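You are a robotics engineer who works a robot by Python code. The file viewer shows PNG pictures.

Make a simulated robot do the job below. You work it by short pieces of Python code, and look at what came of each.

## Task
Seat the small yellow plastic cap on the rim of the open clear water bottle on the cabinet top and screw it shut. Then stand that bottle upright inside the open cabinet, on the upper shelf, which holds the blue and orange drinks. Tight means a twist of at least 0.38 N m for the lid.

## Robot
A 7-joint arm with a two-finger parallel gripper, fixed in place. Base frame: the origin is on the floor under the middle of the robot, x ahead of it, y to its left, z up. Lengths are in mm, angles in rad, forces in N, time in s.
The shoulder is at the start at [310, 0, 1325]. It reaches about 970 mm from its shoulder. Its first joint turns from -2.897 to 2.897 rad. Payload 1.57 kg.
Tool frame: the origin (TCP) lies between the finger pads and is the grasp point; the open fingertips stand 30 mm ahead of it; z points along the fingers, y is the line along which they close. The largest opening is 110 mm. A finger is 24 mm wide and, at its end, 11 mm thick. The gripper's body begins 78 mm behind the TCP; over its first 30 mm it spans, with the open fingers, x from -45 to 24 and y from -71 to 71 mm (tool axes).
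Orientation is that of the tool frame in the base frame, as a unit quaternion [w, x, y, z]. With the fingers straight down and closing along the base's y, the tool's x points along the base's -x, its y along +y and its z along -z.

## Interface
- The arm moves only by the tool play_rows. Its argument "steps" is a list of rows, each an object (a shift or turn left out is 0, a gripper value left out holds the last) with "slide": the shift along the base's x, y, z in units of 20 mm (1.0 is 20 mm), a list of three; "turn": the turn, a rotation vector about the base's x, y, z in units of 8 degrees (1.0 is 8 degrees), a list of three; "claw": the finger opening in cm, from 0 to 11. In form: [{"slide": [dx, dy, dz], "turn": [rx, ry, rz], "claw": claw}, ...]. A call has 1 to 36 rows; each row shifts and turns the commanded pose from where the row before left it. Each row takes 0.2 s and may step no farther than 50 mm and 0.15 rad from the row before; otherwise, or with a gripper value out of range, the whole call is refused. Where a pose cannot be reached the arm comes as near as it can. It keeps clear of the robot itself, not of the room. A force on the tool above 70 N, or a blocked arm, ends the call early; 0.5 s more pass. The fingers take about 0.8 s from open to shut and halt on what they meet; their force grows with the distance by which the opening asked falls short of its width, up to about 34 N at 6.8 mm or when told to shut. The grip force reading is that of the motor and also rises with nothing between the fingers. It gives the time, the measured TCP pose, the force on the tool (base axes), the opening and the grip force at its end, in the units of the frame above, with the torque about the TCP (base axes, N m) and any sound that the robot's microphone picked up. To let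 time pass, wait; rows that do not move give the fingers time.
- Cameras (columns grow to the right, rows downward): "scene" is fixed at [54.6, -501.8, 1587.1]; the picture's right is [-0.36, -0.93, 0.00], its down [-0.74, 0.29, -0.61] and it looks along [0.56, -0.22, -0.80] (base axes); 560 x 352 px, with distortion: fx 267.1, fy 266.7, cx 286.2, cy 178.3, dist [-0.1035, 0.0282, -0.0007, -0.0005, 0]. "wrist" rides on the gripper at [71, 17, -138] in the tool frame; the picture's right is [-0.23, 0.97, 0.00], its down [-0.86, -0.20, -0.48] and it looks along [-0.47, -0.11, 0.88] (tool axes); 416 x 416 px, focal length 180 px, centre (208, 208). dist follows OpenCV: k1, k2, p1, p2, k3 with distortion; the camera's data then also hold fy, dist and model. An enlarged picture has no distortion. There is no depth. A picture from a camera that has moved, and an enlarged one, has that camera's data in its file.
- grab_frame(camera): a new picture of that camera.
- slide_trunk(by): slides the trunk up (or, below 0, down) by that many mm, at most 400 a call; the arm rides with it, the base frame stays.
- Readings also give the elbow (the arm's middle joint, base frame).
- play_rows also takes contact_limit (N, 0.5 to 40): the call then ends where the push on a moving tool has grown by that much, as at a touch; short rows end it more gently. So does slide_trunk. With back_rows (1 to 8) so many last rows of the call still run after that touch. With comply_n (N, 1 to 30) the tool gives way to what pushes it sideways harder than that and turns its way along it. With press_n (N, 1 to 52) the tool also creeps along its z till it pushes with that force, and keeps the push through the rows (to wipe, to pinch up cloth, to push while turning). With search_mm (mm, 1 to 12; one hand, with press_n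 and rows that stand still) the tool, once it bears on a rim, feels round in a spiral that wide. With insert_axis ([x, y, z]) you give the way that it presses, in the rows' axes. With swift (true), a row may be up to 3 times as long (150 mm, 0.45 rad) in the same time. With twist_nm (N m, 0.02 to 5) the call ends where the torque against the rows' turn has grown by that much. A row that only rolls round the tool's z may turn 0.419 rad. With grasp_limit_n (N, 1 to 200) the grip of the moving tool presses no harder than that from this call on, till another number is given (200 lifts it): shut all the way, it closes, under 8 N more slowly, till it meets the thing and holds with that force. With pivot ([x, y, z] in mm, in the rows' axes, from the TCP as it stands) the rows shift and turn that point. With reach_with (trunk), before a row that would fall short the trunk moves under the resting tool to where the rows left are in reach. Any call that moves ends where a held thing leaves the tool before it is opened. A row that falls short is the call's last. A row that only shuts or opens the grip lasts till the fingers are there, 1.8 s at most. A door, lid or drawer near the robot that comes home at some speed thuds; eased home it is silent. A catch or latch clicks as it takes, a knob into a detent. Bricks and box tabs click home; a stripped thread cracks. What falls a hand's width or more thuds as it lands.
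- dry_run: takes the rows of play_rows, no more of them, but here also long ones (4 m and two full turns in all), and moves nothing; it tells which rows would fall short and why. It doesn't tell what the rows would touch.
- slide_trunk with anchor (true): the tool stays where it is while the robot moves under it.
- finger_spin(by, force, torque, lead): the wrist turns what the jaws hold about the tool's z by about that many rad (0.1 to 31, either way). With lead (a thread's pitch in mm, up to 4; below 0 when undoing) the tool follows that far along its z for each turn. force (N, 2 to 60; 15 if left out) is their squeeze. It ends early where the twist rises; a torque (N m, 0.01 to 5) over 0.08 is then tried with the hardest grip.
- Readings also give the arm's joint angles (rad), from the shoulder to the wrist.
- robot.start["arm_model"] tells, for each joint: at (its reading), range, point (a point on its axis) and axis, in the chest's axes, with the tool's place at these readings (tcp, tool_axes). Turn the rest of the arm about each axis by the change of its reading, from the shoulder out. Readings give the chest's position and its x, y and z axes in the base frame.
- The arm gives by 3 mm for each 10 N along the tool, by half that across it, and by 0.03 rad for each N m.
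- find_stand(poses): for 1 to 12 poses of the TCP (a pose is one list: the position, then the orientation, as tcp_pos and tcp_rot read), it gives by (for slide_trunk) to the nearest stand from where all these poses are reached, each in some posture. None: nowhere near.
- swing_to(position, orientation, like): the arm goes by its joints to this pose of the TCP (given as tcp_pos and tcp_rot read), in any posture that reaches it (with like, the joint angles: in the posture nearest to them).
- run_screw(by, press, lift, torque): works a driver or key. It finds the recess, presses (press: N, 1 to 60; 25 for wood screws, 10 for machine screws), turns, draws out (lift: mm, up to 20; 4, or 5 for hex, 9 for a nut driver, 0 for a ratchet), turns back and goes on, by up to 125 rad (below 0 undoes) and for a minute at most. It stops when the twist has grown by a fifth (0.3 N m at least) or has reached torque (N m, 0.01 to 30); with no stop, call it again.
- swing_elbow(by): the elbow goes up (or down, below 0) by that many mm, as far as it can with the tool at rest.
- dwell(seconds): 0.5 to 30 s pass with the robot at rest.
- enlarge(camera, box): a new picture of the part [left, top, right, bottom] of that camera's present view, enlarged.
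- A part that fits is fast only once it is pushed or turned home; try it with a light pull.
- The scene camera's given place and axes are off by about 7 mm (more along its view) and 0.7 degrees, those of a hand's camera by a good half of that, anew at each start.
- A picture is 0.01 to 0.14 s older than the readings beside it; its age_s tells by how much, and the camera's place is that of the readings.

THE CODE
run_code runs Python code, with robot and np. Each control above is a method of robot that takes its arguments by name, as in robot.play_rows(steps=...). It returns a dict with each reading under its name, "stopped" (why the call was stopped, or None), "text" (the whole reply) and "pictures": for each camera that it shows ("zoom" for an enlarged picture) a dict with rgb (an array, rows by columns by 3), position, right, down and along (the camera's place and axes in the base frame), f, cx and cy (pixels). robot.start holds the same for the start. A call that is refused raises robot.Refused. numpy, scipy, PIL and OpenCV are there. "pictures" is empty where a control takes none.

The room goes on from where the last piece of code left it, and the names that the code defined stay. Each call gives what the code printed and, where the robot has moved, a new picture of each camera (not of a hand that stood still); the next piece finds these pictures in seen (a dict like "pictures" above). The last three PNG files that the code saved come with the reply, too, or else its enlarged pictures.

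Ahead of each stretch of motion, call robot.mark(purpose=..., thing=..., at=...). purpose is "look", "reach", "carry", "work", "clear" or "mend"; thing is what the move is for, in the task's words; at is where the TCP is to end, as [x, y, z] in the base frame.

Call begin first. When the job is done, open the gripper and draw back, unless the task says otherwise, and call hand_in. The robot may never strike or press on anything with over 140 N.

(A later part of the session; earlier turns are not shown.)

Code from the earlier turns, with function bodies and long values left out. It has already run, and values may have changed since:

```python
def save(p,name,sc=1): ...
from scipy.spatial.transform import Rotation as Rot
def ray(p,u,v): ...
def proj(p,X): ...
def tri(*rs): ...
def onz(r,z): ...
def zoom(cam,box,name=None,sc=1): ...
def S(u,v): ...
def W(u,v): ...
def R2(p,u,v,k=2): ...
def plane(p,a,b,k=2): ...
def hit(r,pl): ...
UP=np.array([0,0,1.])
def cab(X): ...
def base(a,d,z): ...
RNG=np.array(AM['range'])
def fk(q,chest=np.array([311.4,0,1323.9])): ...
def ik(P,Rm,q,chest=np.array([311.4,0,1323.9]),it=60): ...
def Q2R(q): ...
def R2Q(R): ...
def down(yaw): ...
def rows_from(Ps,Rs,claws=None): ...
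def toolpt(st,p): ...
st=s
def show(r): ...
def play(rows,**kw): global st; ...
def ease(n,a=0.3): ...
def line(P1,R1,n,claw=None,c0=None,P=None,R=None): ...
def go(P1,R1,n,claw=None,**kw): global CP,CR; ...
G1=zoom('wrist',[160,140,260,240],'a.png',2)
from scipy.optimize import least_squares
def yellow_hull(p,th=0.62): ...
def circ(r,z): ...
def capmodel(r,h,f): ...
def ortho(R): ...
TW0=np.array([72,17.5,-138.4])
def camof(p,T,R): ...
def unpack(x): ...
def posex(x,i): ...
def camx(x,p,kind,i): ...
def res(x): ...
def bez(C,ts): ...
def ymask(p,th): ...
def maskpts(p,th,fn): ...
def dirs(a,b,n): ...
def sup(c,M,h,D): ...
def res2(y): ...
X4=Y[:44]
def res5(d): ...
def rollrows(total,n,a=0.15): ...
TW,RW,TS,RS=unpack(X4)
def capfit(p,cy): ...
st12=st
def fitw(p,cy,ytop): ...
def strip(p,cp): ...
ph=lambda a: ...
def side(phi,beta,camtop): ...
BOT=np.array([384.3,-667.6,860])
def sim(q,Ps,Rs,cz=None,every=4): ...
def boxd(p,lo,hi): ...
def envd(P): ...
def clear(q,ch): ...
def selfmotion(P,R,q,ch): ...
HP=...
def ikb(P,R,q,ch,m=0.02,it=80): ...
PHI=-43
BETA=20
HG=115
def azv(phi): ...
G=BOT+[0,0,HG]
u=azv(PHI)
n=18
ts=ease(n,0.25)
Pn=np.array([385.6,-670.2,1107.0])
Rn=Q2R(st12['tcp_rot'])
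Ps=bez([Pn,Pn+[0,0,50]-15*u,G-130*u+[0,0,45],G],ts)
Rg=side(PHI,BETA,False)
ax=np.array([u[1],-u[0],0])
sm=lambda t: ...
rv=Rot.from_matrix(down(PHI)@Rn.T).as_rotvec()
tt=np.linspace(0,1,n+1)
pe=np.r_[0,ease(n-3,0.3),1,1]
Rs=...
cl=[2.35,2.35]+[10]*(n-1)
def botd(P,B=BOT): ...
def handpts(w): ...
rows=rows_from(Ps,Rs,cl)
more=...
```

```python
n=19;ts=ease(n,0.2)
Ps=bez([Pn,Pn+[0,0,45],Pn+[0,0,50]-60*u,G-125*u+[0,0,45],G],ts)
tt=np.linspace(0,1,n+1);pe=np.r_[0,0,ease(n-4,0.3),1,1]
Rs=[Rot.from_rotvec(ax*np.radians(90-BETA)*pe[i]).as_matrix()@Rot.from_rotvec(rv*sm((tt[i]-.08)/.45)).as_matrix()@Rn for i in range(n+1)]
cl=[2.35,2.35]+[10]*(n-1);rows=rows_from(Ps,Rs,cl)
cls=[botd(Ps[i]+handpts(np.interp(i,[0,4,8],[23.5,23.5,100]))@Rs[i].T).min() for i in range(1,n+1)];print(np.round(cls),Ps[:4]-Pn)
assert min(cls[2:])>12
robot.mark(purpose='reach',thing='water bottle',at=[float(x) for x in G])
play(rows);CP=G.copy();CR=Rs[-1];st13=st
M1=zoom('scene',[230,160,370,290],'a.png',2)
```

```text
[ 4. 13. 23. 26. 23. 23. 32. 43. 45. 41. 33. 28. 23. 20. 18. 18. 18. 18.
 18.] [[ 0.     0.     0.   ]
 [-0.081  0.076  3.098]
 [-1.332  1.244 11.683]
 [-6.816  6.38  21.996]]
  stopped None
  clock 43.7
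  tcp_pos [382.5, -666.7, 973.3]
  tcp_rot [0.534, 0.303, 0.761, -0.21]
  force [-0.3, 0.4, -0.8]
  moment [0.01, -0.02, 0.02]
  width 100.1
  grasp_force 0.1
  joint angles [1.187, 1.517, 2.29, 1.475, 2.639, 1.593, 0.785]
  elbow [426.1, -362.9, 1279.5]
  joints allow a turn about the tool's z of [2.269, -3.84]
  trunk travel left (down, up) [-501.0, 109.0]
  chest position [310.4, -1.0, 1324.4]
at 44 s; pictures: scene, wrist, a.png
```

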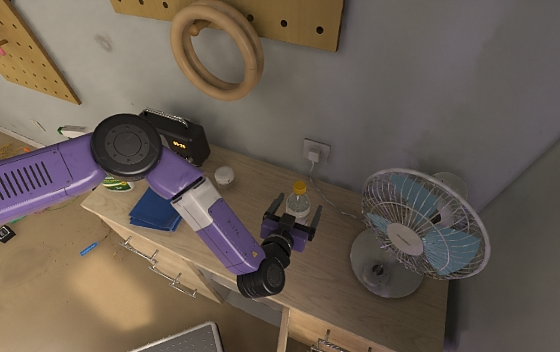

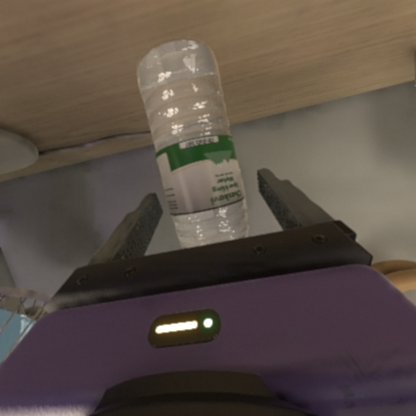

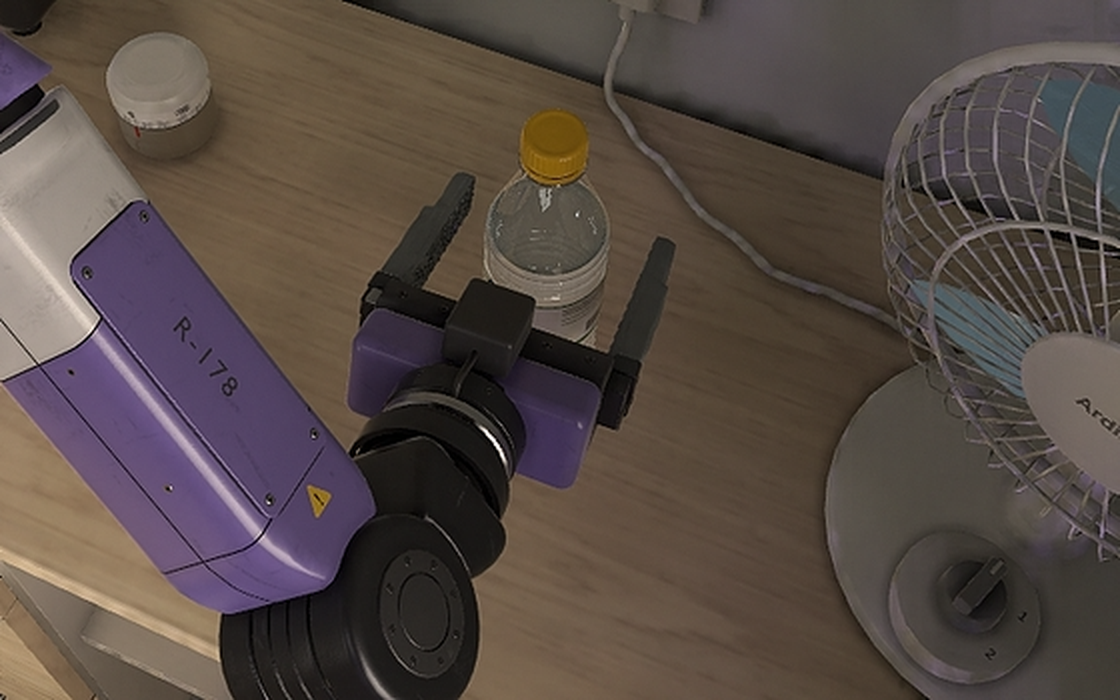

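```python
play([{'claw':0}],grasp_limit_n=26);st14=st
Pn=np.array(st['tcp_pos']);Rn=Q2R(st['tcp_rot'])
def spline(C,ts,rad):
    C=[np.array(c,float) for c in C];pts=[C[0]]
    for i in range(1,len(C)-1):
        a,b=C[i-1]-C[i],C[i+1]-C[i];r=rad[i-1]
        ra,rb=(r,r) if np.isscalar(r) else r
        p0=C[i]+a/np.linalg.norm(a)*ra;p2=C[i]+b/np.linalg.norm(b)*rb
        pts+=[(1-t)**2*p0+2*t*(1-t)*C[i]+t*t*p2 for t in np.linspace(0,1,30)]
    pts=np.array(pts+[C[-1]]);L=np.r_[0,np.cumsum(np.linalg.norm(np.diff(pts,axis=0),axis=1))];L/=L[-1]
    return np.stack([np.interp(ts,L,pts[:,j]) for j in range(3)],1)
n=30;ts=ease(n,0.2)
Ps=spline([Pn,Pn+[0,0,40],base(-105,440,1010),base(-70,445,650)],ts,[(30,45),(80,70)])
Rs=[Rot.from_euler('z',3*t,degrees=True).as_matrix()@Rn for t in ts]
rows=rows_from(Ps,Rs);q=np.array(st['joint angles']);ch=np.array([311,0,1324.])
BP=np.vstack([circ(32,-113),circ(32,-60),circ(32,0),circ(32,45),circ(16,102)])
for i in range(n+1):
    q,e=ikb(Ps[i],Rs[i],q,ch,0.02)
    if i%2==0:print(i,cab(Ps[i]).round(),q.round(2),'%.3f'%e,round(clear(q,ch)),round(envd(Ps[i]+BP).min()),round(envd(Ps[i]+HP@Rs[i].T).min()))
print(robot.dry_run(steps=rows)['text'])
```

```text
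stopped None
  clock 45.2
  tcp_pos [382.8, -666.2, 973.4]
  tcp_rot [0.534, 0.3, 0.762, -0.209]
  force [0.8, -0.2, 0.2]
  mean force [-0.23, -0.13, 0.04]
  moment [0.06, -0.06, -0.03]
  width 61.2
  grasp_force 19.3
  joint angles [1.183, 1.518, 2.288, 1.478, 2.639, 1.593, 0.782]
  elbow [426.9, -361.9, 1278.6]
  joints allow a turn about the tool's z of [2.269, -3.84]
  trunk travel left (down, up) [-501.0, 109.0]
  chest position [310.4, -1.0, 1324.4]
0 [-200.  742.  973.] [1.19 1.52 2.29 1.47 2.64 1.59 0.78] 0.000 136 0 66
2 [-200.  742.  987.] [1.18 1.54 2.28 1.5  2.62 1.6  0.79] 0.000 149 13 79
4 [-193.  718. 1011.] [1.16 1.59 2.25 1.62 2.6  1.68 0.78] 0.000 175 37 104
6 [-178.  670. 1013.] [1.17 1.59 2.24 1.76 2.58 1.82 0.7 ] 0.000 187 39 105
8 [-162.  620. 1012.] [1.19 1.56 2.23 1.88 2.55 1.95 0.63] 0.000 207 38 116
10 [-146.  570. 1011.] [1.32 1.64 2.33 1.98 2.36 1.98 0.4 ] 0.000 233 37 140
12 [-130.  519. 1011.] [1.47 1.69 2.41 2.06 2.18 1.99 0.19] 0.000 246 37 140
14 [-114.  471. 1001.] [1.61 1.69 2.46 2.11 2.03 1.99 0.01] 0.000 253 32 131
16 [-101.  443.  961.] [ 1.69  1.59  2.5   2.06  2.    1.99 -0.09] 0.000 235 45 100
18 [-95. 441. 908.] [ 1.7   1.46  2.55  1.94  2.07  1.97 -0.09] 0.000 205 47 59
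20 [-90. 442. 856.] [ 1.67  1.32  2.55  1.81  2.19  1.99 -0.04] 0.002 181 46 45
22 [-85. 443. 803.] [1.65 1.18 2.55 1.65 2.3  1.97 0.02] 0.000 167 45 57
24 [-80. 444. 751.] [1.65 1.05 2.55 1.47 2.38 1.92 0.07] 0.000 165 55 98
26 [-75. 444. 700.] [1.69 0.93 2.54 1.27 2.43 1.83 0.11] 0.000 169 65 125
28 [-71. 445. 663.] [1.74 0.84 2.54 1.08 2.44 1.75 0.14] 0.000 172 86 122
30 [-70. 445. 650.] [1.76 0.8  2.53 1.   2.45 1.72 0.16] 0.000 173 96 121
every row is in reach
at 45 s; pictures: scene, wrist
```

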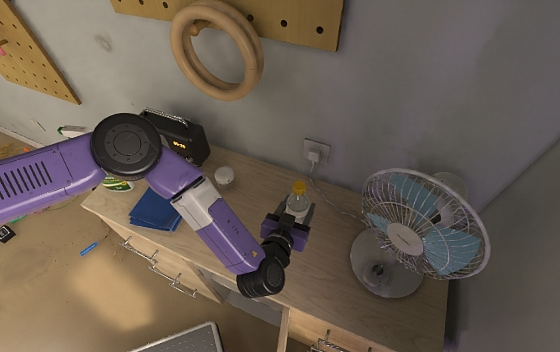

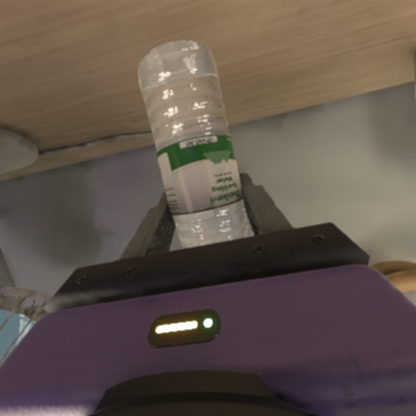

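```python
Rs=[Rot.from_euler('z',-3*sm(t*2),degrees=True).as_matrix()@Rn for t in ts]
rows=rows_from(Ps,Rs)
dr=robot.dry_run(steps=rows);print(dr['text']);assert dr['text'].startswith('every row')
robot.mark(purpose='carry',thing='water bottle',at=[float(x) for x in base(-70,630,570)])
play(rows);CP=Ps[-1];CR=Rs[-1];st15=st
W15=robot.grab_frame(camera='wrist')['pictures']['wrist'];save(W15,'a.png',2.5)
```

```text
every row is in reach
  stopped stopped in row 20: the held thing left the tool; the commanded pose is now the measured one
  clock 49.8
  tcp_pos [246.3, -379.6, 873.4]
  tcp_rot [0.524, 0.323, 0.757, -0.22]
  force [-0.1, -0.3, -2.6]
  moment [0.05, -0.02, -0.03]
  width 30.2
  grasp_force 0.7
  joint angles [1.655, 1.36, 2.56, 1.911, 2.244, 2.005, -0.03]
  elbow [260.1, -366.9, 1214.9]
  joints allow a turn about the tool's z of [2.967, -2.967]
  trunk travel left (down, up) [-501.0, 109.0]
  chest position [310.2, -0.6, 1324.7]
  stopped in row 20 the held thing left the tool; the commanded pose is now the measured one
at 50 s; pictures: scene, wrist, a.png
```

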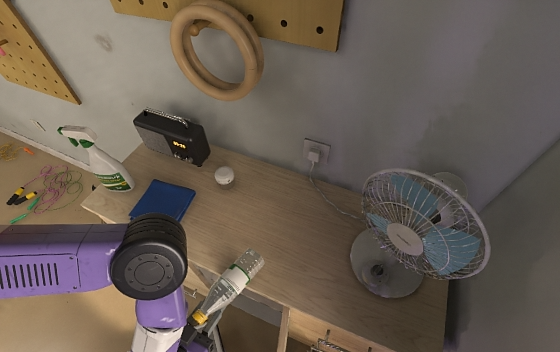

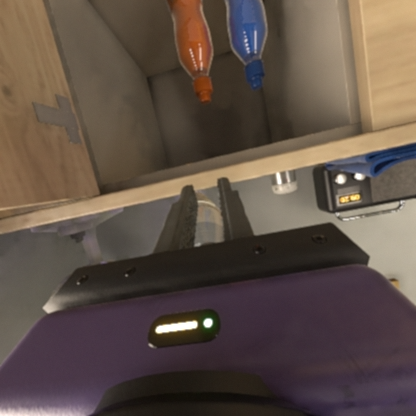

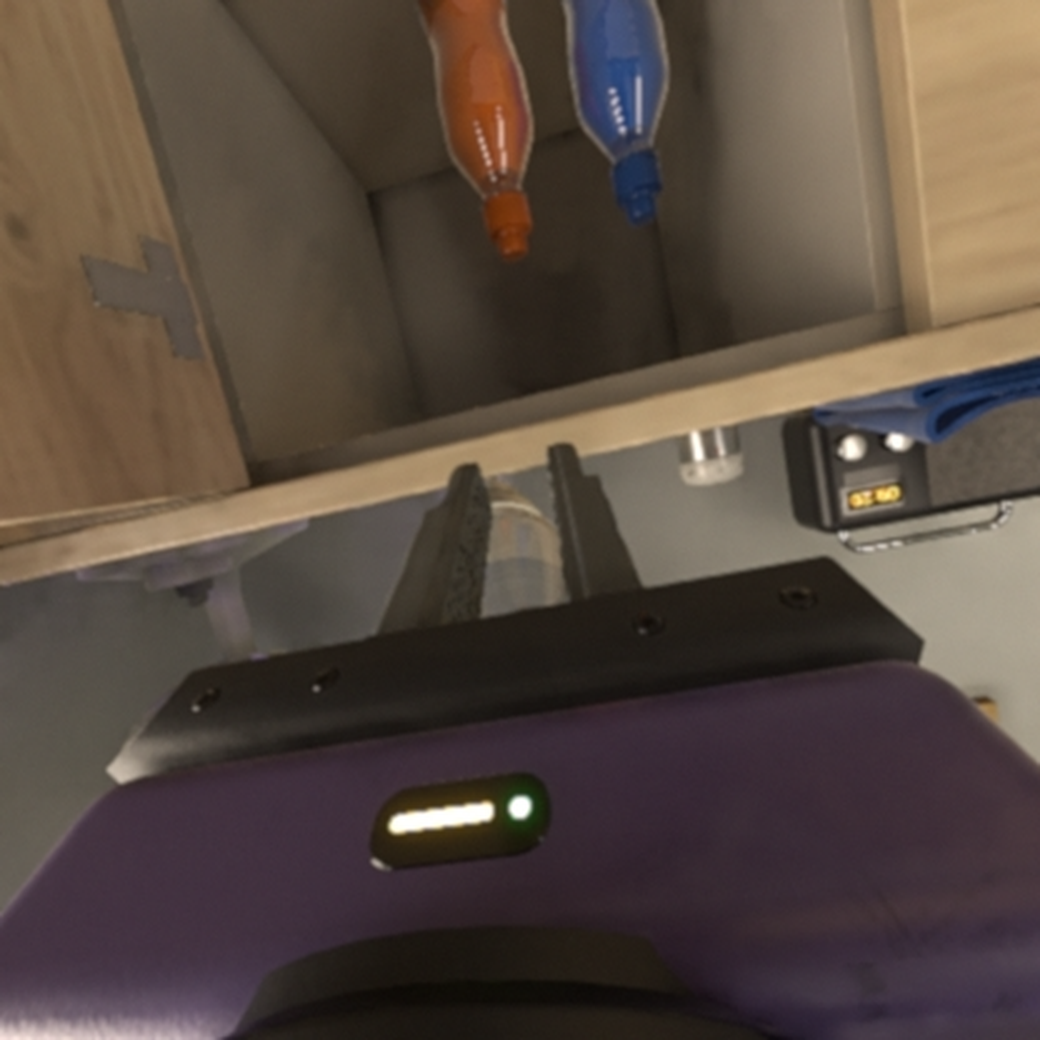

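```python
N1=zoom('scene',[160,240,300,352],'a.png',2)
N2=zoom('scene',[170,290,250,352],'b.png',2)
N3=zoom('wrist',[160,160,260,260],'c.png',2)
print(st['text'])
```

```text
clock: 49.8
tcp_pos: [246.3, -379.6, 873.4]
tcp_rot: [0.524, 0.323, 0.757, -0.22]
force: [-0.1, -0.3, -2.6]
moment: [0.05, -0.02, -0.03]
width: 30.2
grasp_force: 0.7
joint angles: [1.655, 1.36, 2.56, 1.911, 2.244, 2.005, -0.03]
elbow: [260.1, -366.9, 1214.9]
joints allow a turn about the tool's z of: [2.967, -2.967]
trunk travel left (down, up): [-501.0, 109.0]
chest position: [310.2, -0.6, 1324.7]
chest axes: [[1.0, 0.0, -0.0001], [0.0, 1.0, 0.0007], [0.0001, -0.0007, 1.0]]
stopped in row 20: the held thing left the tool; the commanded pose is now the measured one
at 51 s; pictures: a.png, b.png, c.png
```

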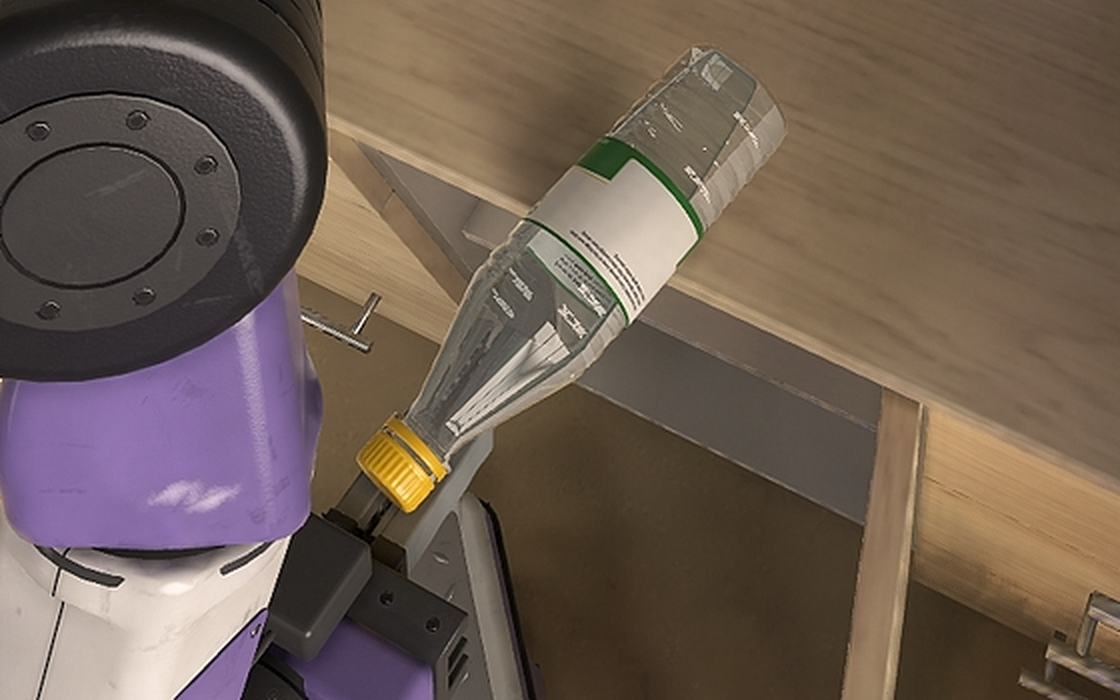

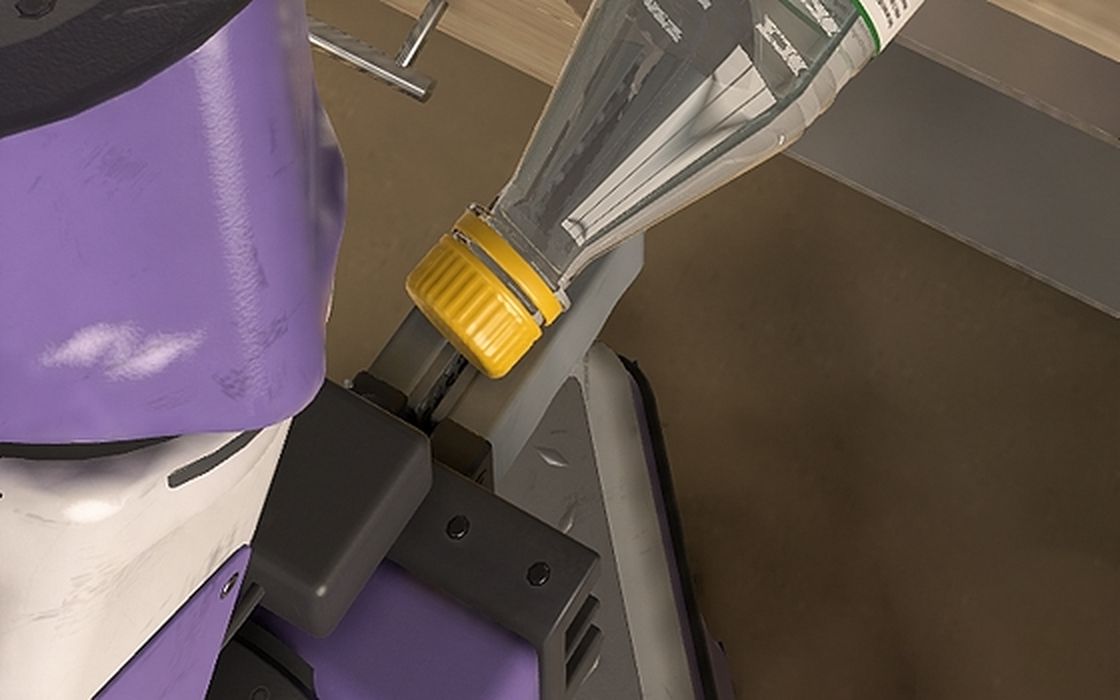

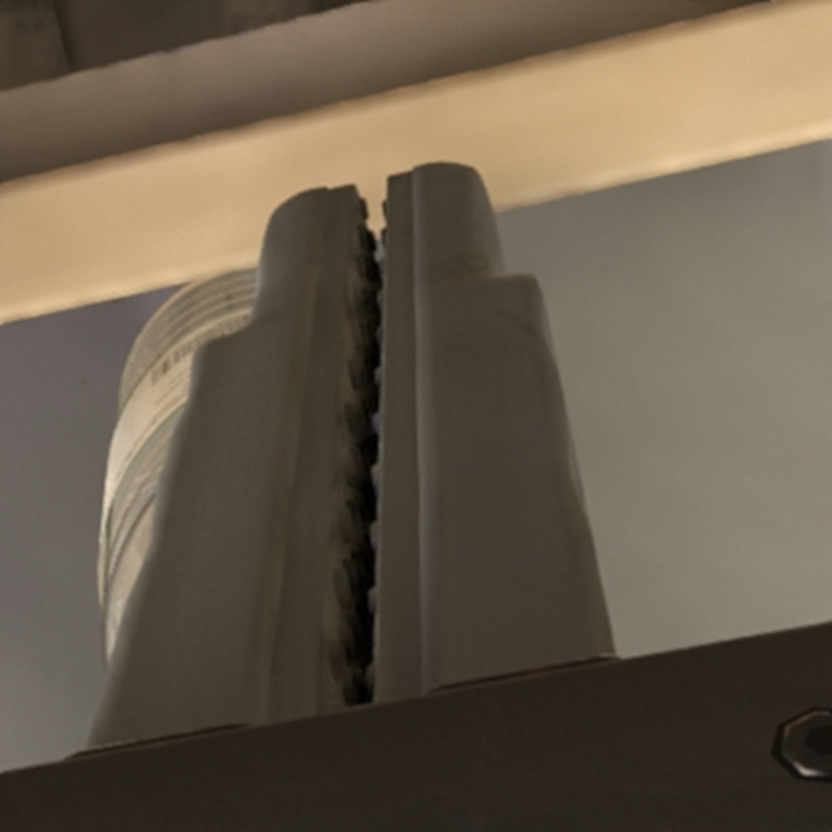

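```python
N4=zoom('scene',[160,240,300,352],'a.png',2)
c=camof(N1,TS,RS);Pn=np.array(st['tcp_pos']);Rn=Q2R(st['tcp_rot'])
print('tcp',cab(Pn))
for z in(891,):print('base',cab(onz(R2(c,745,85),z)))
for z in(900,912,925):
    X=onz(R2(c,384,488),z);print('cap top',cab(X),(X-Pn)@Rn)
print('edge',cab(onz(R2(c,330,122),860)),cab(onz(R2(c,1120,510),860)))
c1=camx(X4,G1,'w',1);print('edge w',cab(onz(R2(c1,170,706),860)),cab(onz(R2(c1,720,722),860)))
print(np.abs(N4['rgb'].astype(float)-N1['rgb']).mean())
```

```text
tcp [-94.257 442.578 873.4  ]
base [-143.451  609.003  891.   ]
cap top [-86.856 398.155 900.   ] [ -9.059   6.769 -51.067]
cap top [-90.78  397.926 912.   ] [-20.244   2.907 -55.476]
cap top [-95.03  397.678 925.   ] [-32.36   -1.276 -60.253]
edge [ 42.835 521.86  860.   ] [-366.232  514.701  860.   ]
edge w [-60.077 526.078 860.   ] [-160.962  526.106  860.   ]
0.798593537414966
at 51 s; pictures: a.png
```

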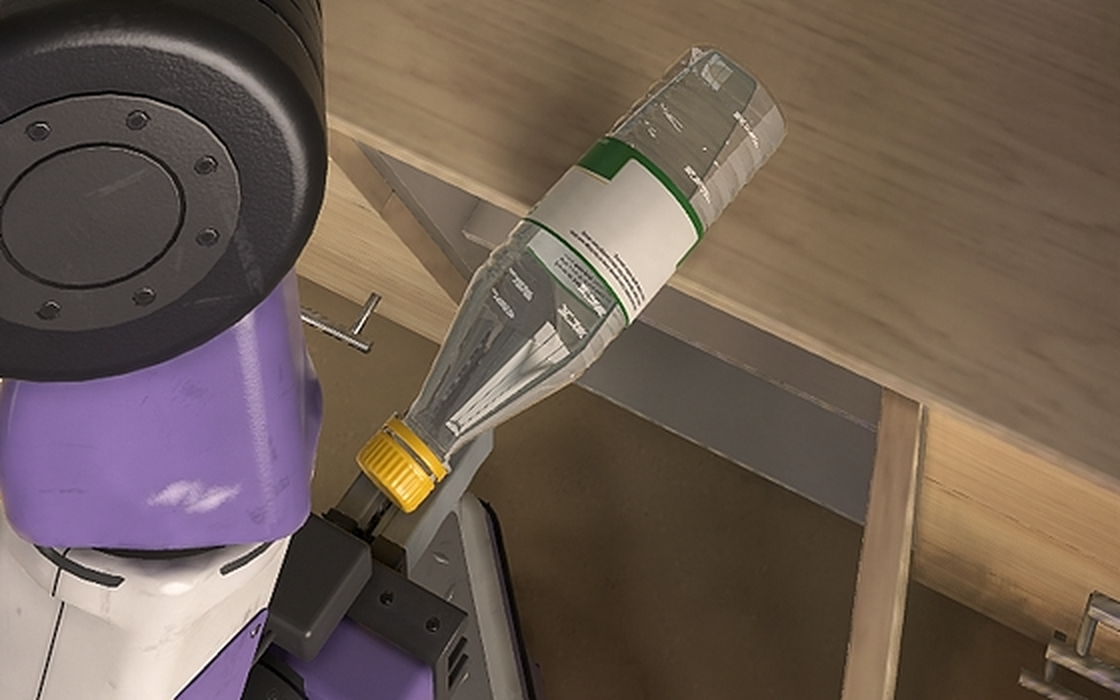

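```python
robot.mark(purpose='mend',thing='water bottle',at=[float(x) for x in Pn+43*azv(-58)])
CP=Pn.copy();CR=Rn.copy()
go(Pn+43*azv(-58),Rn,10,contact_limit=8);st16=st
N5=zoom('scene',[160,240,300,352],'a.png',2)
```

```text
stopped None
  clock 53.0
  tcp_pos [269.4, -415.1, 873.4]
  tcp_rot [0.527, 0.322, 0.755, -0.22]
  force [-0.6, 0.7, -1.2]
  moment [-0.04, -0.06, -0.04]
  width 0.0
  grasp_force 25.9
  joint angles [1.56, 1.379, 2.567, 1.881, 2.347, 1.972, 0.077]
  elbow [295.8, -369.1, 1222.1]
  joints allow a turn about the tool's z of [2.793, -3.142]
  trunk travel left (down, up) [-501.0, 109.0]
  chest position [310.2, -0.6, 1324.3]
at 53 s; pictures: scene, wrist, a.png
```

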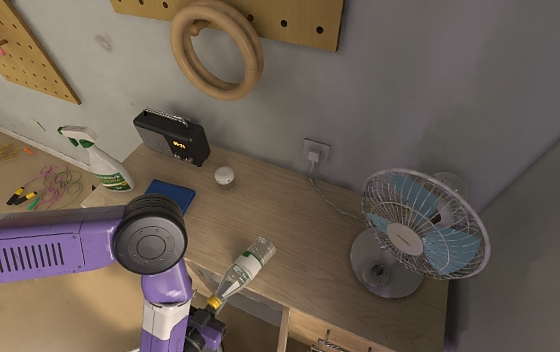

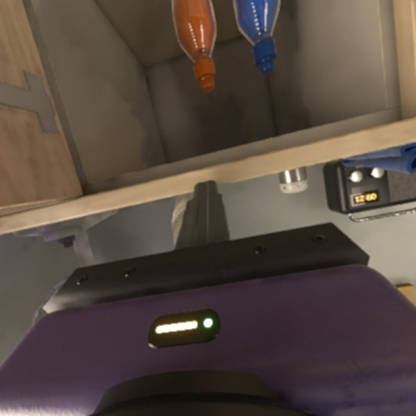

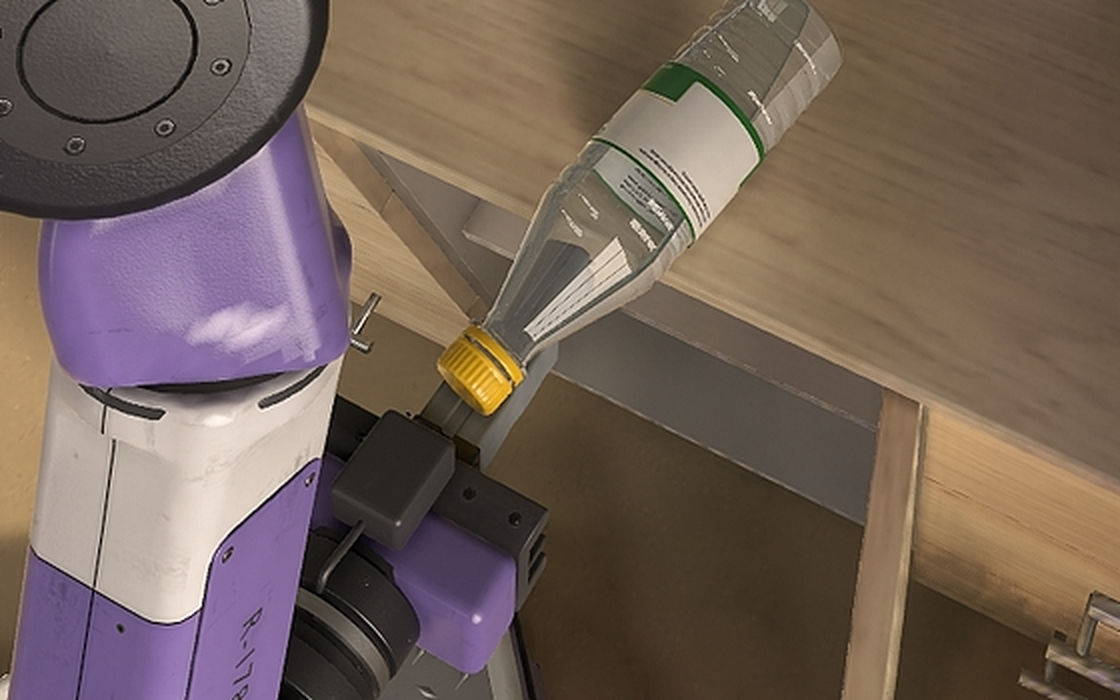

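```python
W16=seen['wrist']
robot.mark(purpose='mend',thing='water bottle',at=[float(x) for x in CP+[0,0,-36]])
go(CP+[0,0,-36]-2*azv(-58),CR,11);st17=st
N6=zoom('scene',[170,225,310,337],'a.png',2)
N7=zoom('wrist',[150,150,260,260],'b.png',2)
```

```text
stopped None
  clock 55.4
  tcp_pos [269.4, -413.8, 836.7]
  tcp_rot [0.524, 0.323, 0.757, -0.22]
  force [1.0, 0.3, 0.1]
  moment [0.01, -0.04, 0.0]
  width 0.0
  grasp_force 26.3
  joint angles [1.543, 1.283, 2.562, 1.778, 2.426, 1.96, 0.115]
  elbow [298.8, -357.8, 1187.3]
  joints allow a turn about the tool's z of [2.793, -3.142]
  trunk travel left (down, up) [-501.0, 109.0]
  chest position [310.2, -0.6, 1324.7]
at 55 s; pictures: scene, wrist, a.png, b.png
```

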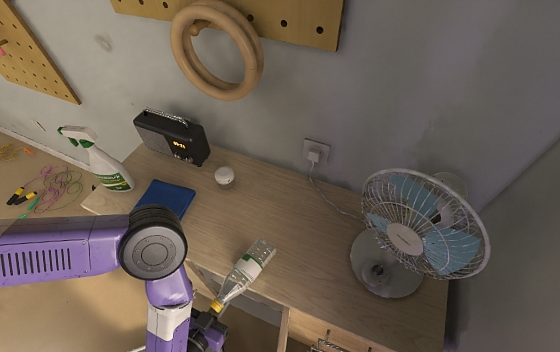

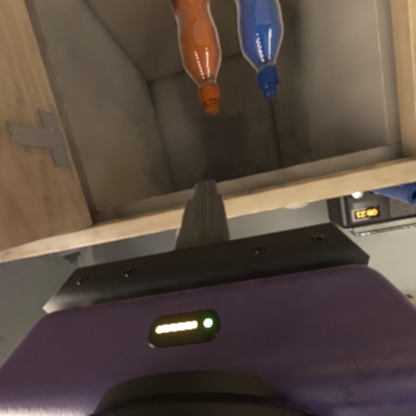

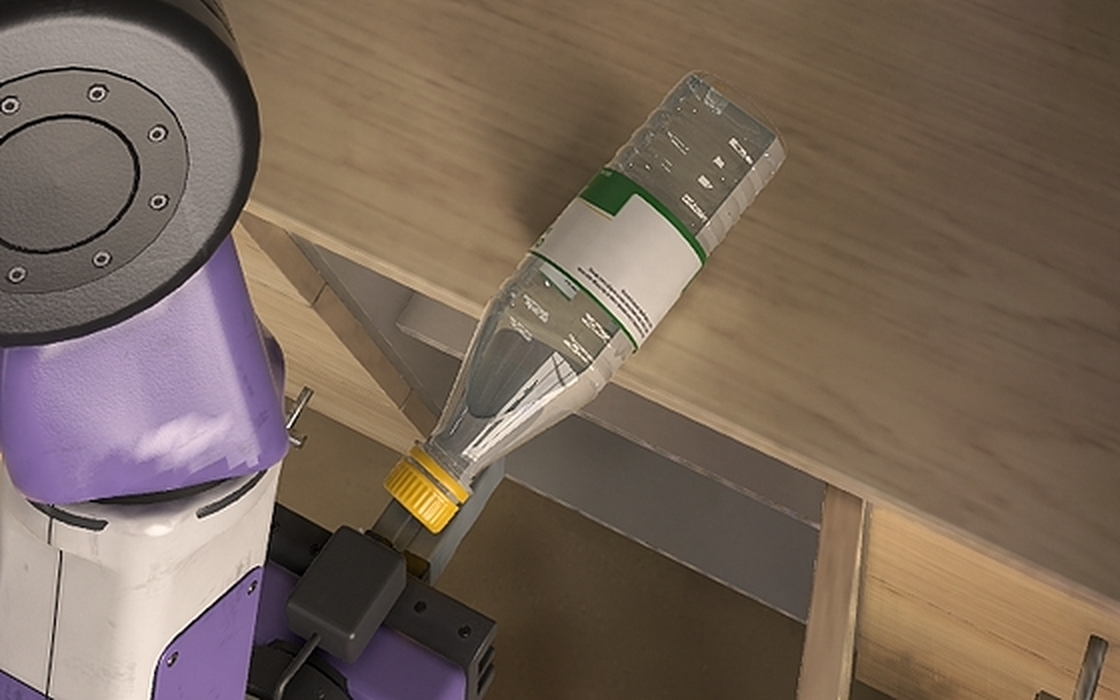

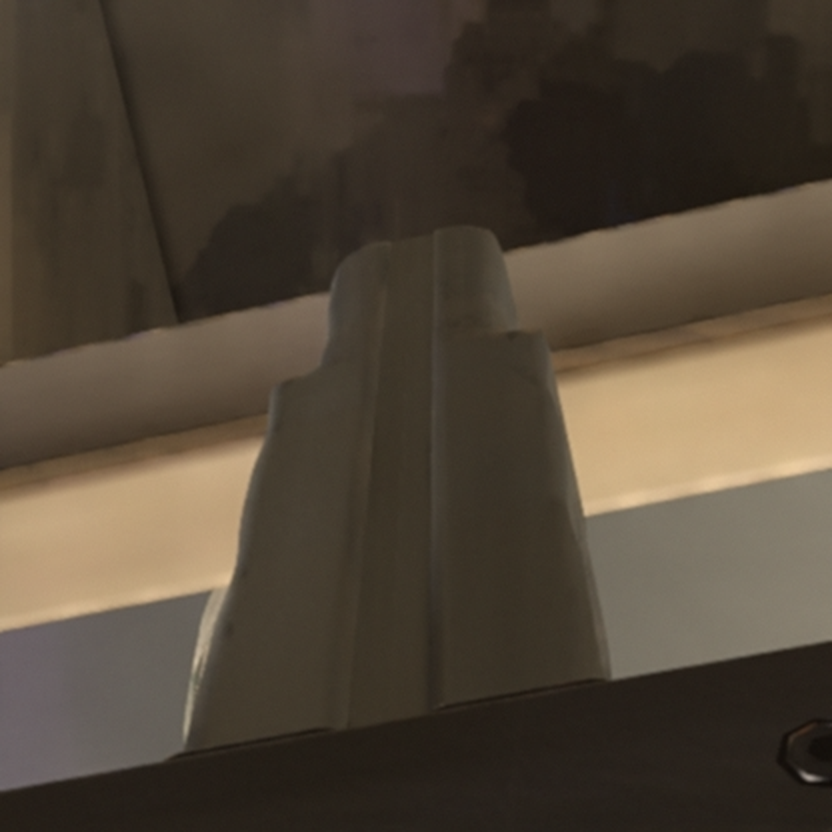

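```python
W17=seen['wrist']
c=camof(N6,TS,RS);Pn=np.array(st['tcp_pos']);Rn=Q2R(st['tcp_rot'])
zb=891.3
E1,E2=onz(R2(c,403,456),zb),onz(R2(c,460,508),zb);NK=(E1+E2)/2
B1,B2=onz(R2(c,687,75),zb),onz(R2(c,787,151),zb);Lb=(onz(R2(c,532,247),zb)+onz(R2(c,640,346),zb))/2
Bc=(B1+B2)/2;ub=(Bc-NK)/np.linalg.norm(Bc-NK);PHB=np.degrees(np.arctan2(ub[1],ub[0]))
print('neck',NK,cab(NK),np.linalg.norm(E1-E2),'base',cab(Bc),np.linalg.norm(B1-B2),'label',cab(Lb),'len',np.linalg.norm(Bc-NK),PHB,(NK-Pn)@Rn)
def wcam(p,t): 
    R=Q2R(t['tcp_rot']);P=(np.array(t['tcp_pos'])+p['position']-R@TW0)/2;return camof(p,P+R@TW,R@RW)
c15,c16,c17=wcam(W15,st15),wcam(W16,st16),wcam(W17,st17)
for nm,uv in(('orange',[(204.5,99.5),(207,88.5),(212,111)]),('blue',[(256,85.5),(267,69.5),(270,94)]),('back right',[(147,77),(145,68),(147,82)])):
    X,e=tri(*[ray(cc,*x) for cc,x in zip((c15,c16,c17),uv)]);print(nm,cab(X),e)
Rg=side(-56,20,False);Pg=NK-15*Rg[:,2]
print(cab(Pg))
def arcpt(t): return NK+ub*(203-203*np.cos(t)+28*np.sin(t))+UP*(203*np.sin(t)+31.3*np.cos(t)-31.3)
Pl=[Pn,Pg]+[arcpt(t)-15*Rg[:,2] for t in np.linspace(0,np.pi/2,7)[1:]]
print(robot.dry_run(steps=rows_from(Pl,[Rn]+[Rg]*7))['text'])
q=np.array(st['joint angles'])
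for P in Pl[1:]:
    q,e=ikb(P,Rg,q,np.array([311,0,1324.]),0.0);print(cab(P).round(),q.round(2),e)
```

```text
neck [ 243.011 -392.242  891.3  ] [-105.523  449.192  891.3  ] 33.45897964138126 base [-152.326  646.484  891.3  ] 62.912890470870636 label [-127.439  541.574  891.3  ] len 202.76793090827104 -58.34537519408114 [-39.09   -3.711 -50.995]
orange [-81.208 660.173 696.414] [1.9, 1.3, 1.0]
blue [ 16.057 652.988 698.792] [0.9, 0.9, 0.6]
back right [-252.397  910.003  471.695] [2.5, 3.9, 1.8]
[-102.833  435.355  896.43 ]
would fall short: row 1, 2 (row 1: joint 3, 6 at its end (1 is at the shoulder); short by 47.0 mm and 0.105 rad; another posture of the arm reaches the last pose; with reach_with the robot looks for a place from which the rows are in reach)
[-103.  435.  896.] [1.65 1.42 2.57 2.03 2.35 2.01 0.04] 0.052262031897791904
[-106.  449.  948.] [1.64 1.56 2.57 2.16 2.29 2.01 0.01] 0.028056938224556946
[-112.  475.  994.] [1.58 1.68 2.56 2.25 2.3  1.99 0.04] 1.2327677032082613e-08
[-121.  512. 1031.] [1.51 1.82 2.55 2.28 2.32 1.9  0.12] 9.868953762759364e-05
[-132.  558. 1057.] [1.43 1.93 2.56 2.26 2.37 1.78 0.22] 4.225952840004422e-05
[-144.  608. 1069.] [1.35 1.98 2.57 2.19 2.44 1.66 0.32] 2.0950295164579507e-07
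[-156.  660. 1068.] [1.27 1.97 2.56 2.08 2.51 1.55 0.43] 2.403355454444245e-08
at 55 s; pictures: scene, wrist
```

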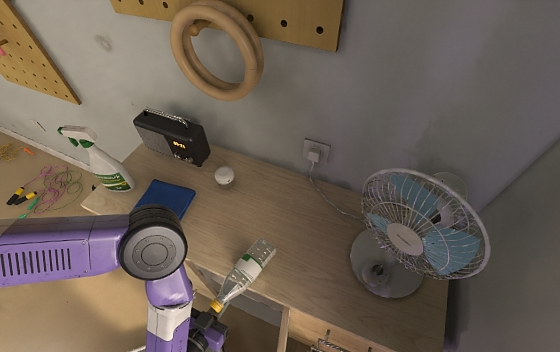

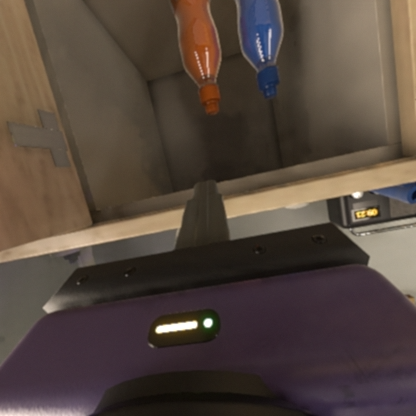

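```python
def margin(P,R,cz=1324.,q=[1.5,1.3,2.4,1.8,2.3,1.8,.1]):
    ch=np.array([310.5,0,cz]);best=(-1,None)
    for m in(0.0,0.03,0.06,0.1,0.15):
        q,e=ikb(P,R,q,ch,m,20)
        if e>1e-3:break
        best=(m,q)
    return best
for beta in(30,40,50):
    R=side(-58,beta,False);print('neck',beta,[margin(arcpt(t)-15*R[:,2],R)[0] for t in(0,.3,.6,1.,1.57)])
for beta in(22,30):
  for a in(-110,-160):
    for z in(1050,950,850,750):
        print(beta,a,z,[(phi,margin(base(a,425,z),side(phi,beta,False))[0]) for phi in(-40,-48,-56)])
```

```text
neck 30 [0.03, 0.06, 0.1, 0.15, 0.15]
neck 40 [0.15, 0.15, 0.15, 0.15, 0.15]
neck 50 [0.15, 0.15, 0.15, 0.15, 0.15]
22 -110 1050 [(-40, 0.1), (-48, 0.1), (-56, 0.06)]
22 -110 950 [(-40, 0.06), (-48, 0.03), (-56, 0.0)]
22 -110 850 [(-40, 0.03), (-48, 0.0), (-56, -1)]
22 -110 750 [(-40, 0.1), (-48, 0.06), (-56, 0.03)]
22 -160 1050 [(-40, 0.1), (-48, 0.1), (-56, 0.1)]
22 -160 950 [(-40, 0.1), (-48, 0.06), (-56, 0.03)]
22 -160 850 [(-40, 0.1), (-48, 0.06), (-56, 0.03)]
22 -160 750 [(-40, 0.15), (-48, 0.1), (-56, 0.1)]
30 -110 1050 [(-40, 0.15), (-48, 0.15), (-56, 0.1)]
30 -110 950 [(-40, 0.1), (-48, 0.1), (-56, 0.06)]
30 -110 850 [(-40, 0.1), (-48, 0.06), (-56, 0.03)]
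30 -110 750 [(-40, 0.1), (-48, 0.1), (-56, 0.06)]
30 -160 1050 [(-40, 0.15), (-48, 0.15), (-56, 0.15)]
30 -160 950 [(-40, 0.15), (-48, 0.15), (-56, 0.1)]
30 -160 850 [(-40, 0.15), (-48, 0.1), (-56, 0.1)]
30 -160 750 [(-40, 0.15), (-48, 0.15), (-56, 0.1)]
at 55 s; pictures: none, as the robot has not moved
```

```python
for beta in(22,30):
  for phi in(-45,-50,-55):
    out=[]
    for cz in(1280,1260,1240,1220,1200):
        m,q=margin(base(-180,625,462+110),side(phi,beta,False),cz,[1.3,.8,2.4,.9,2.6,1.3,.4])
        out.append((cz,m,None if q is None else (round(clear(q,np.array([310.5,0,cz]))),round(float(q[3]),2))))
    print(beta,phi,out)
save(W17,'a.png',2.5)
```

```text
22 -45 [(1280, -1, None), (1260, -1, None), (1240, -1, None), (1220, 0.15, (39, 0.61)), (1200, 0.1, (39, 0.79))]
22 -50 [(1280, -1, None), (1260, -1, None), (1240, 0.1, (58, 0.53)), (1220, 0.06, (58, 0.74)), (1200, 0.06, (52, 0.89))]
22 -55 [(1280, -1, None), (1260, 0.06, (76, 0.36)), (1240, 0.03, (74, 0.67)), (1220, 0.0, (57, 0.84)), (1200, 0.0, (43, 0.97))]
30 -45 [(1280, -1, None), (1260, 0.15, (35, 0.4)), (1240, 0.15, (35, 0.67)), (1220, 0.15, (35, 0.83)), (1200, 0.15, (35, 0.96))]
30 -50 [(1280, -1, None), (1260, 0.1, (53, 0.59)), (1240, 0.1, (53, 0.78)), (1220, 0.1, (41, 0.92)), (1200, 0.1, (29, 1.03))]
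30 -55 [(1280, 0.1, (70, 0.46)), (1260, 0.06, (57, 0.7)), (1240, 0.03, (44, 0.86)), (1220, 0.03, (33, 0.99)), (1200, 0.03, (24, 1.1))]
at 55 s; pictures: a.png
```

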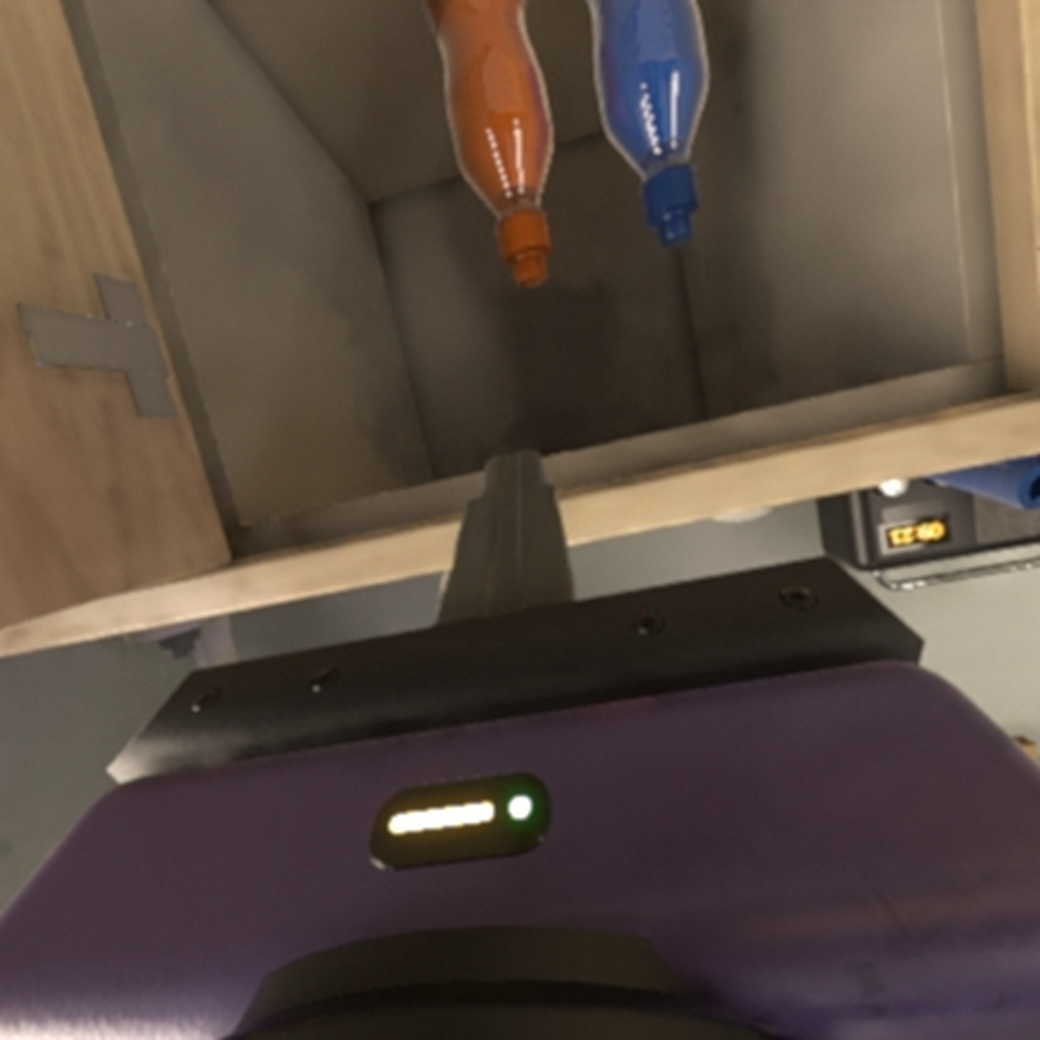

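```python
def lyd(P):
    v=P-Bc;h=-(v@ub);r=np.linalg.norm(v+h[:,None]*ub,axis=1);rb=np.interp(h,[0,140,190,194,216],[32,32,14,16.5,16])
    return np.where(h>216,np.hypot(np.maximum(r-16,0),h-216),r-rb)
Rg=side(-58,42,False);Pg=NK-14*Rg[:,2]
n=13;ts=ease(n,0.25);tt=np.linspace(0,1,n+1)
Ps=bez([Pn,Pn-45*ub,Pg-15*ub-[0,0,35],Pg],ts);rv=Rot.from_matrix(Rg@Rn.T).as_rotvec()
Rs=[Rot.from_rotvec(rv*sm((t-.1)/.8)).as_matrix()@Rn for t in tt]
cls=[lyd(Ps[i]+handpts(np.interp(i,[0,2,7],[0,0,70]))@Rs[i].T).min() for i in range(n+1)];print(np.round(cls),[margin(P,R)[0] for P,R in zip(Ps,Rs)])
rows=rows_from(Ps,Rs,[7.0]*(n+1));dr=robot.dry_run(steps=rows);print(dr['text'])
if dr['text'].startswith('every row') and min(cls)>=cls[0]-1:
    robot.mark(purpose='mend',thing='water bottle',at=[float(x) for x in Pg])
    play(rows,grasp_limit_n=200);CP=Pg;CR=Rg;st18=st
    N8=zoom('scene',[170,225,310,337],'a.png',2)
    N9=zoom('wrist',[150,150,260,260],'b.png',2)
```

```text
[ 8.  8. 11. 11. 13. 13. 15. 19. 18. 17. 18. 18. 19. 18.] [0.0, 0.0, 0.0, 0.0, 0.03, 0.03, 0.06, 0.06, 0.1, 0.1, 0.15, 0.15, 0.15, 0.15]
every row is in reach
  stopped None
  clock 58.5
  tcp_pos [236.0, -382.9, 900.2]
  tcp_rot [0.357, 0.442, 0.799, -0.197]
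  force [0.0, 0.0, 0.3]
  moment [-0.02, -0.02, 0.0]
  width 70.1
  grasp_force 0.0
  joint angles [1.417, 1.555, 2.473, 2.229, 2.436, 1.733, 0.209]
  elbow [346.0, -381.8, 1289.4]
  joints allow a turn about the tool's z of [2.793, -3.665]
  trunk travel left (down, up) [-501.0, 109.0]
  chest position [310.3, -0.6, 1324.7]
at 58 s; pictures: scene, wrist, a.png, b.png
```

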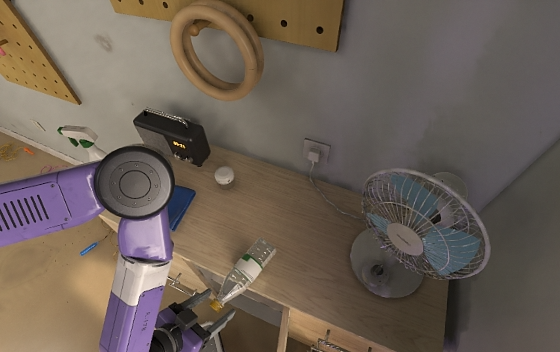

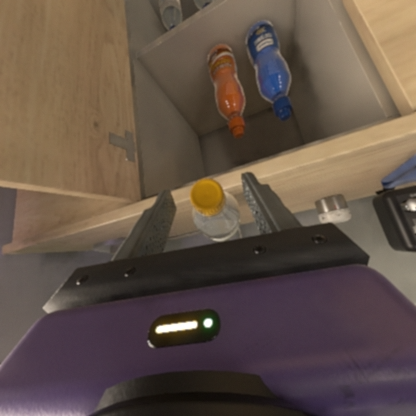

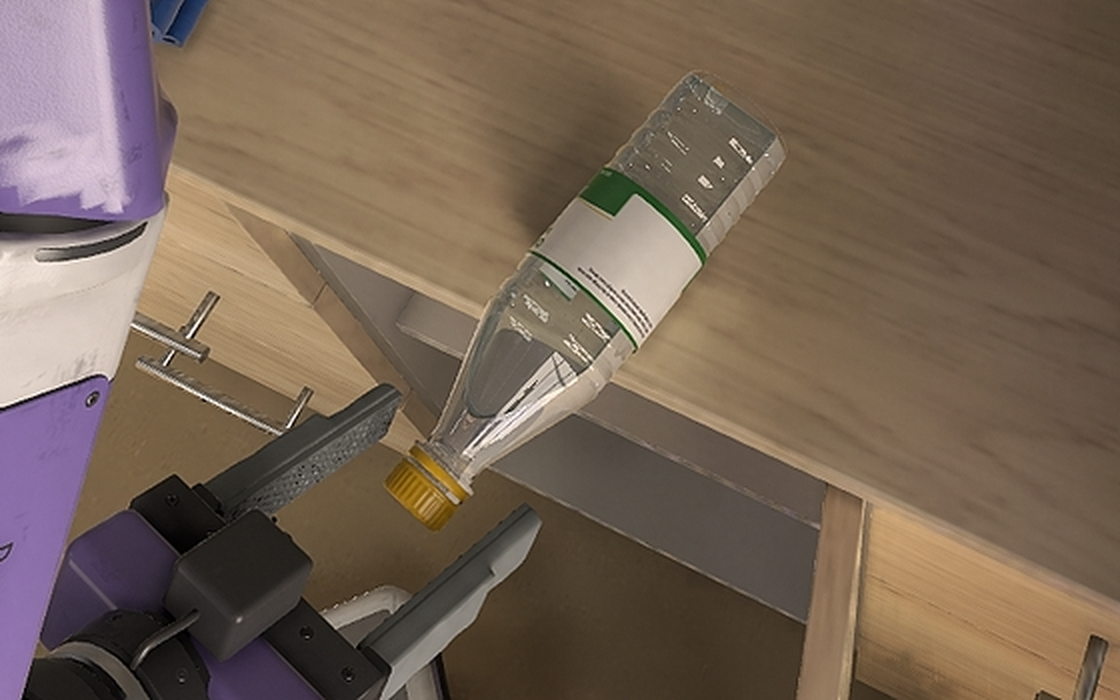

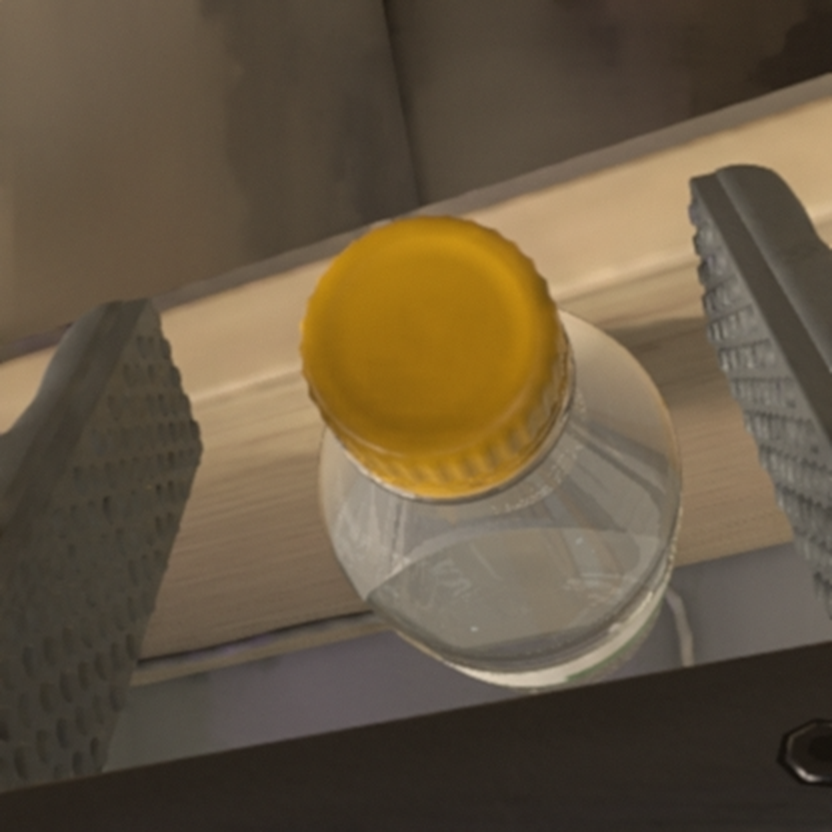

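```python
W18=seen['wrist'];Q18=zoom('wrist',[110,0,320,210],'c.png',2)
play([{'claw':0}],grasp_limit_n=20)
assert 28<st['width']<34
ts=ease(12,0.25)*np.radians(60)
Ps=[arcpt(t)-14*Rg[:,2] for t in ts]
robot.mark(purpose='mend',thing='water bottle',at=[float(x) for x in arcpt(np.pi/2)-14*Rg[:,2]])
play(rows_from(Ps,[Rg]*len(Ps)));CP=Ps[-1];st19=st
N10=zoom('scene',[170,205,310,317],'a.png',2)
N11=zoom('wrist',[130,110,290,270],'b.png',2)
```

```text
stopped None
  clock 60.4
  tcp_pos [237.3, -382.9, 901.9]
  tcp_rot [0.356, 0.442, 0.799, -0.198]
  force [1.0, -1.2, 0.4]
  mean force [0.02, -0.03, 0.01]
  moment [0.05, -0.01, 0.01]
  width 30.9
  grasp_force 19.6
  joint angles [1.415, 1.555, 2.475, 2.231, 2.442, 1.733, 0.208]
  elbow [345.6, -378.1, 1290.1]
  joints allow a turn about the tool's z of [2.793, -3.665]
  trunk travel left (down, up) [-501.0, 109.0]
  chest position [310.3, -0.7, 1324.7]
  stopped None
  clock 63.1
  tcp_pos [302.2, -490.9, 1060.8]
  tcp_rot [0.354, 0.442, 0.801, -0.195]
  force [-0.8, 1.6, -2.0]
  moment [0.14, 0.04, -0.02]
  width 30.9
  grasp_force 20.2
  joint angles [0.991, 1.874, 2.112, 2.295, 2.318, 1.564, 0.709]
  elbow [483.7, -327.9, 1421.2]
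  joints allow a turn about the tool's z of [0.524, -4.189]
  trunk travel left (down, up) [-501.0, 109.0]
  chest position [310.4, -0.7, 1324.3]
at 63 s; pictures: scene, wrist, c.png, a.png, b.png
```

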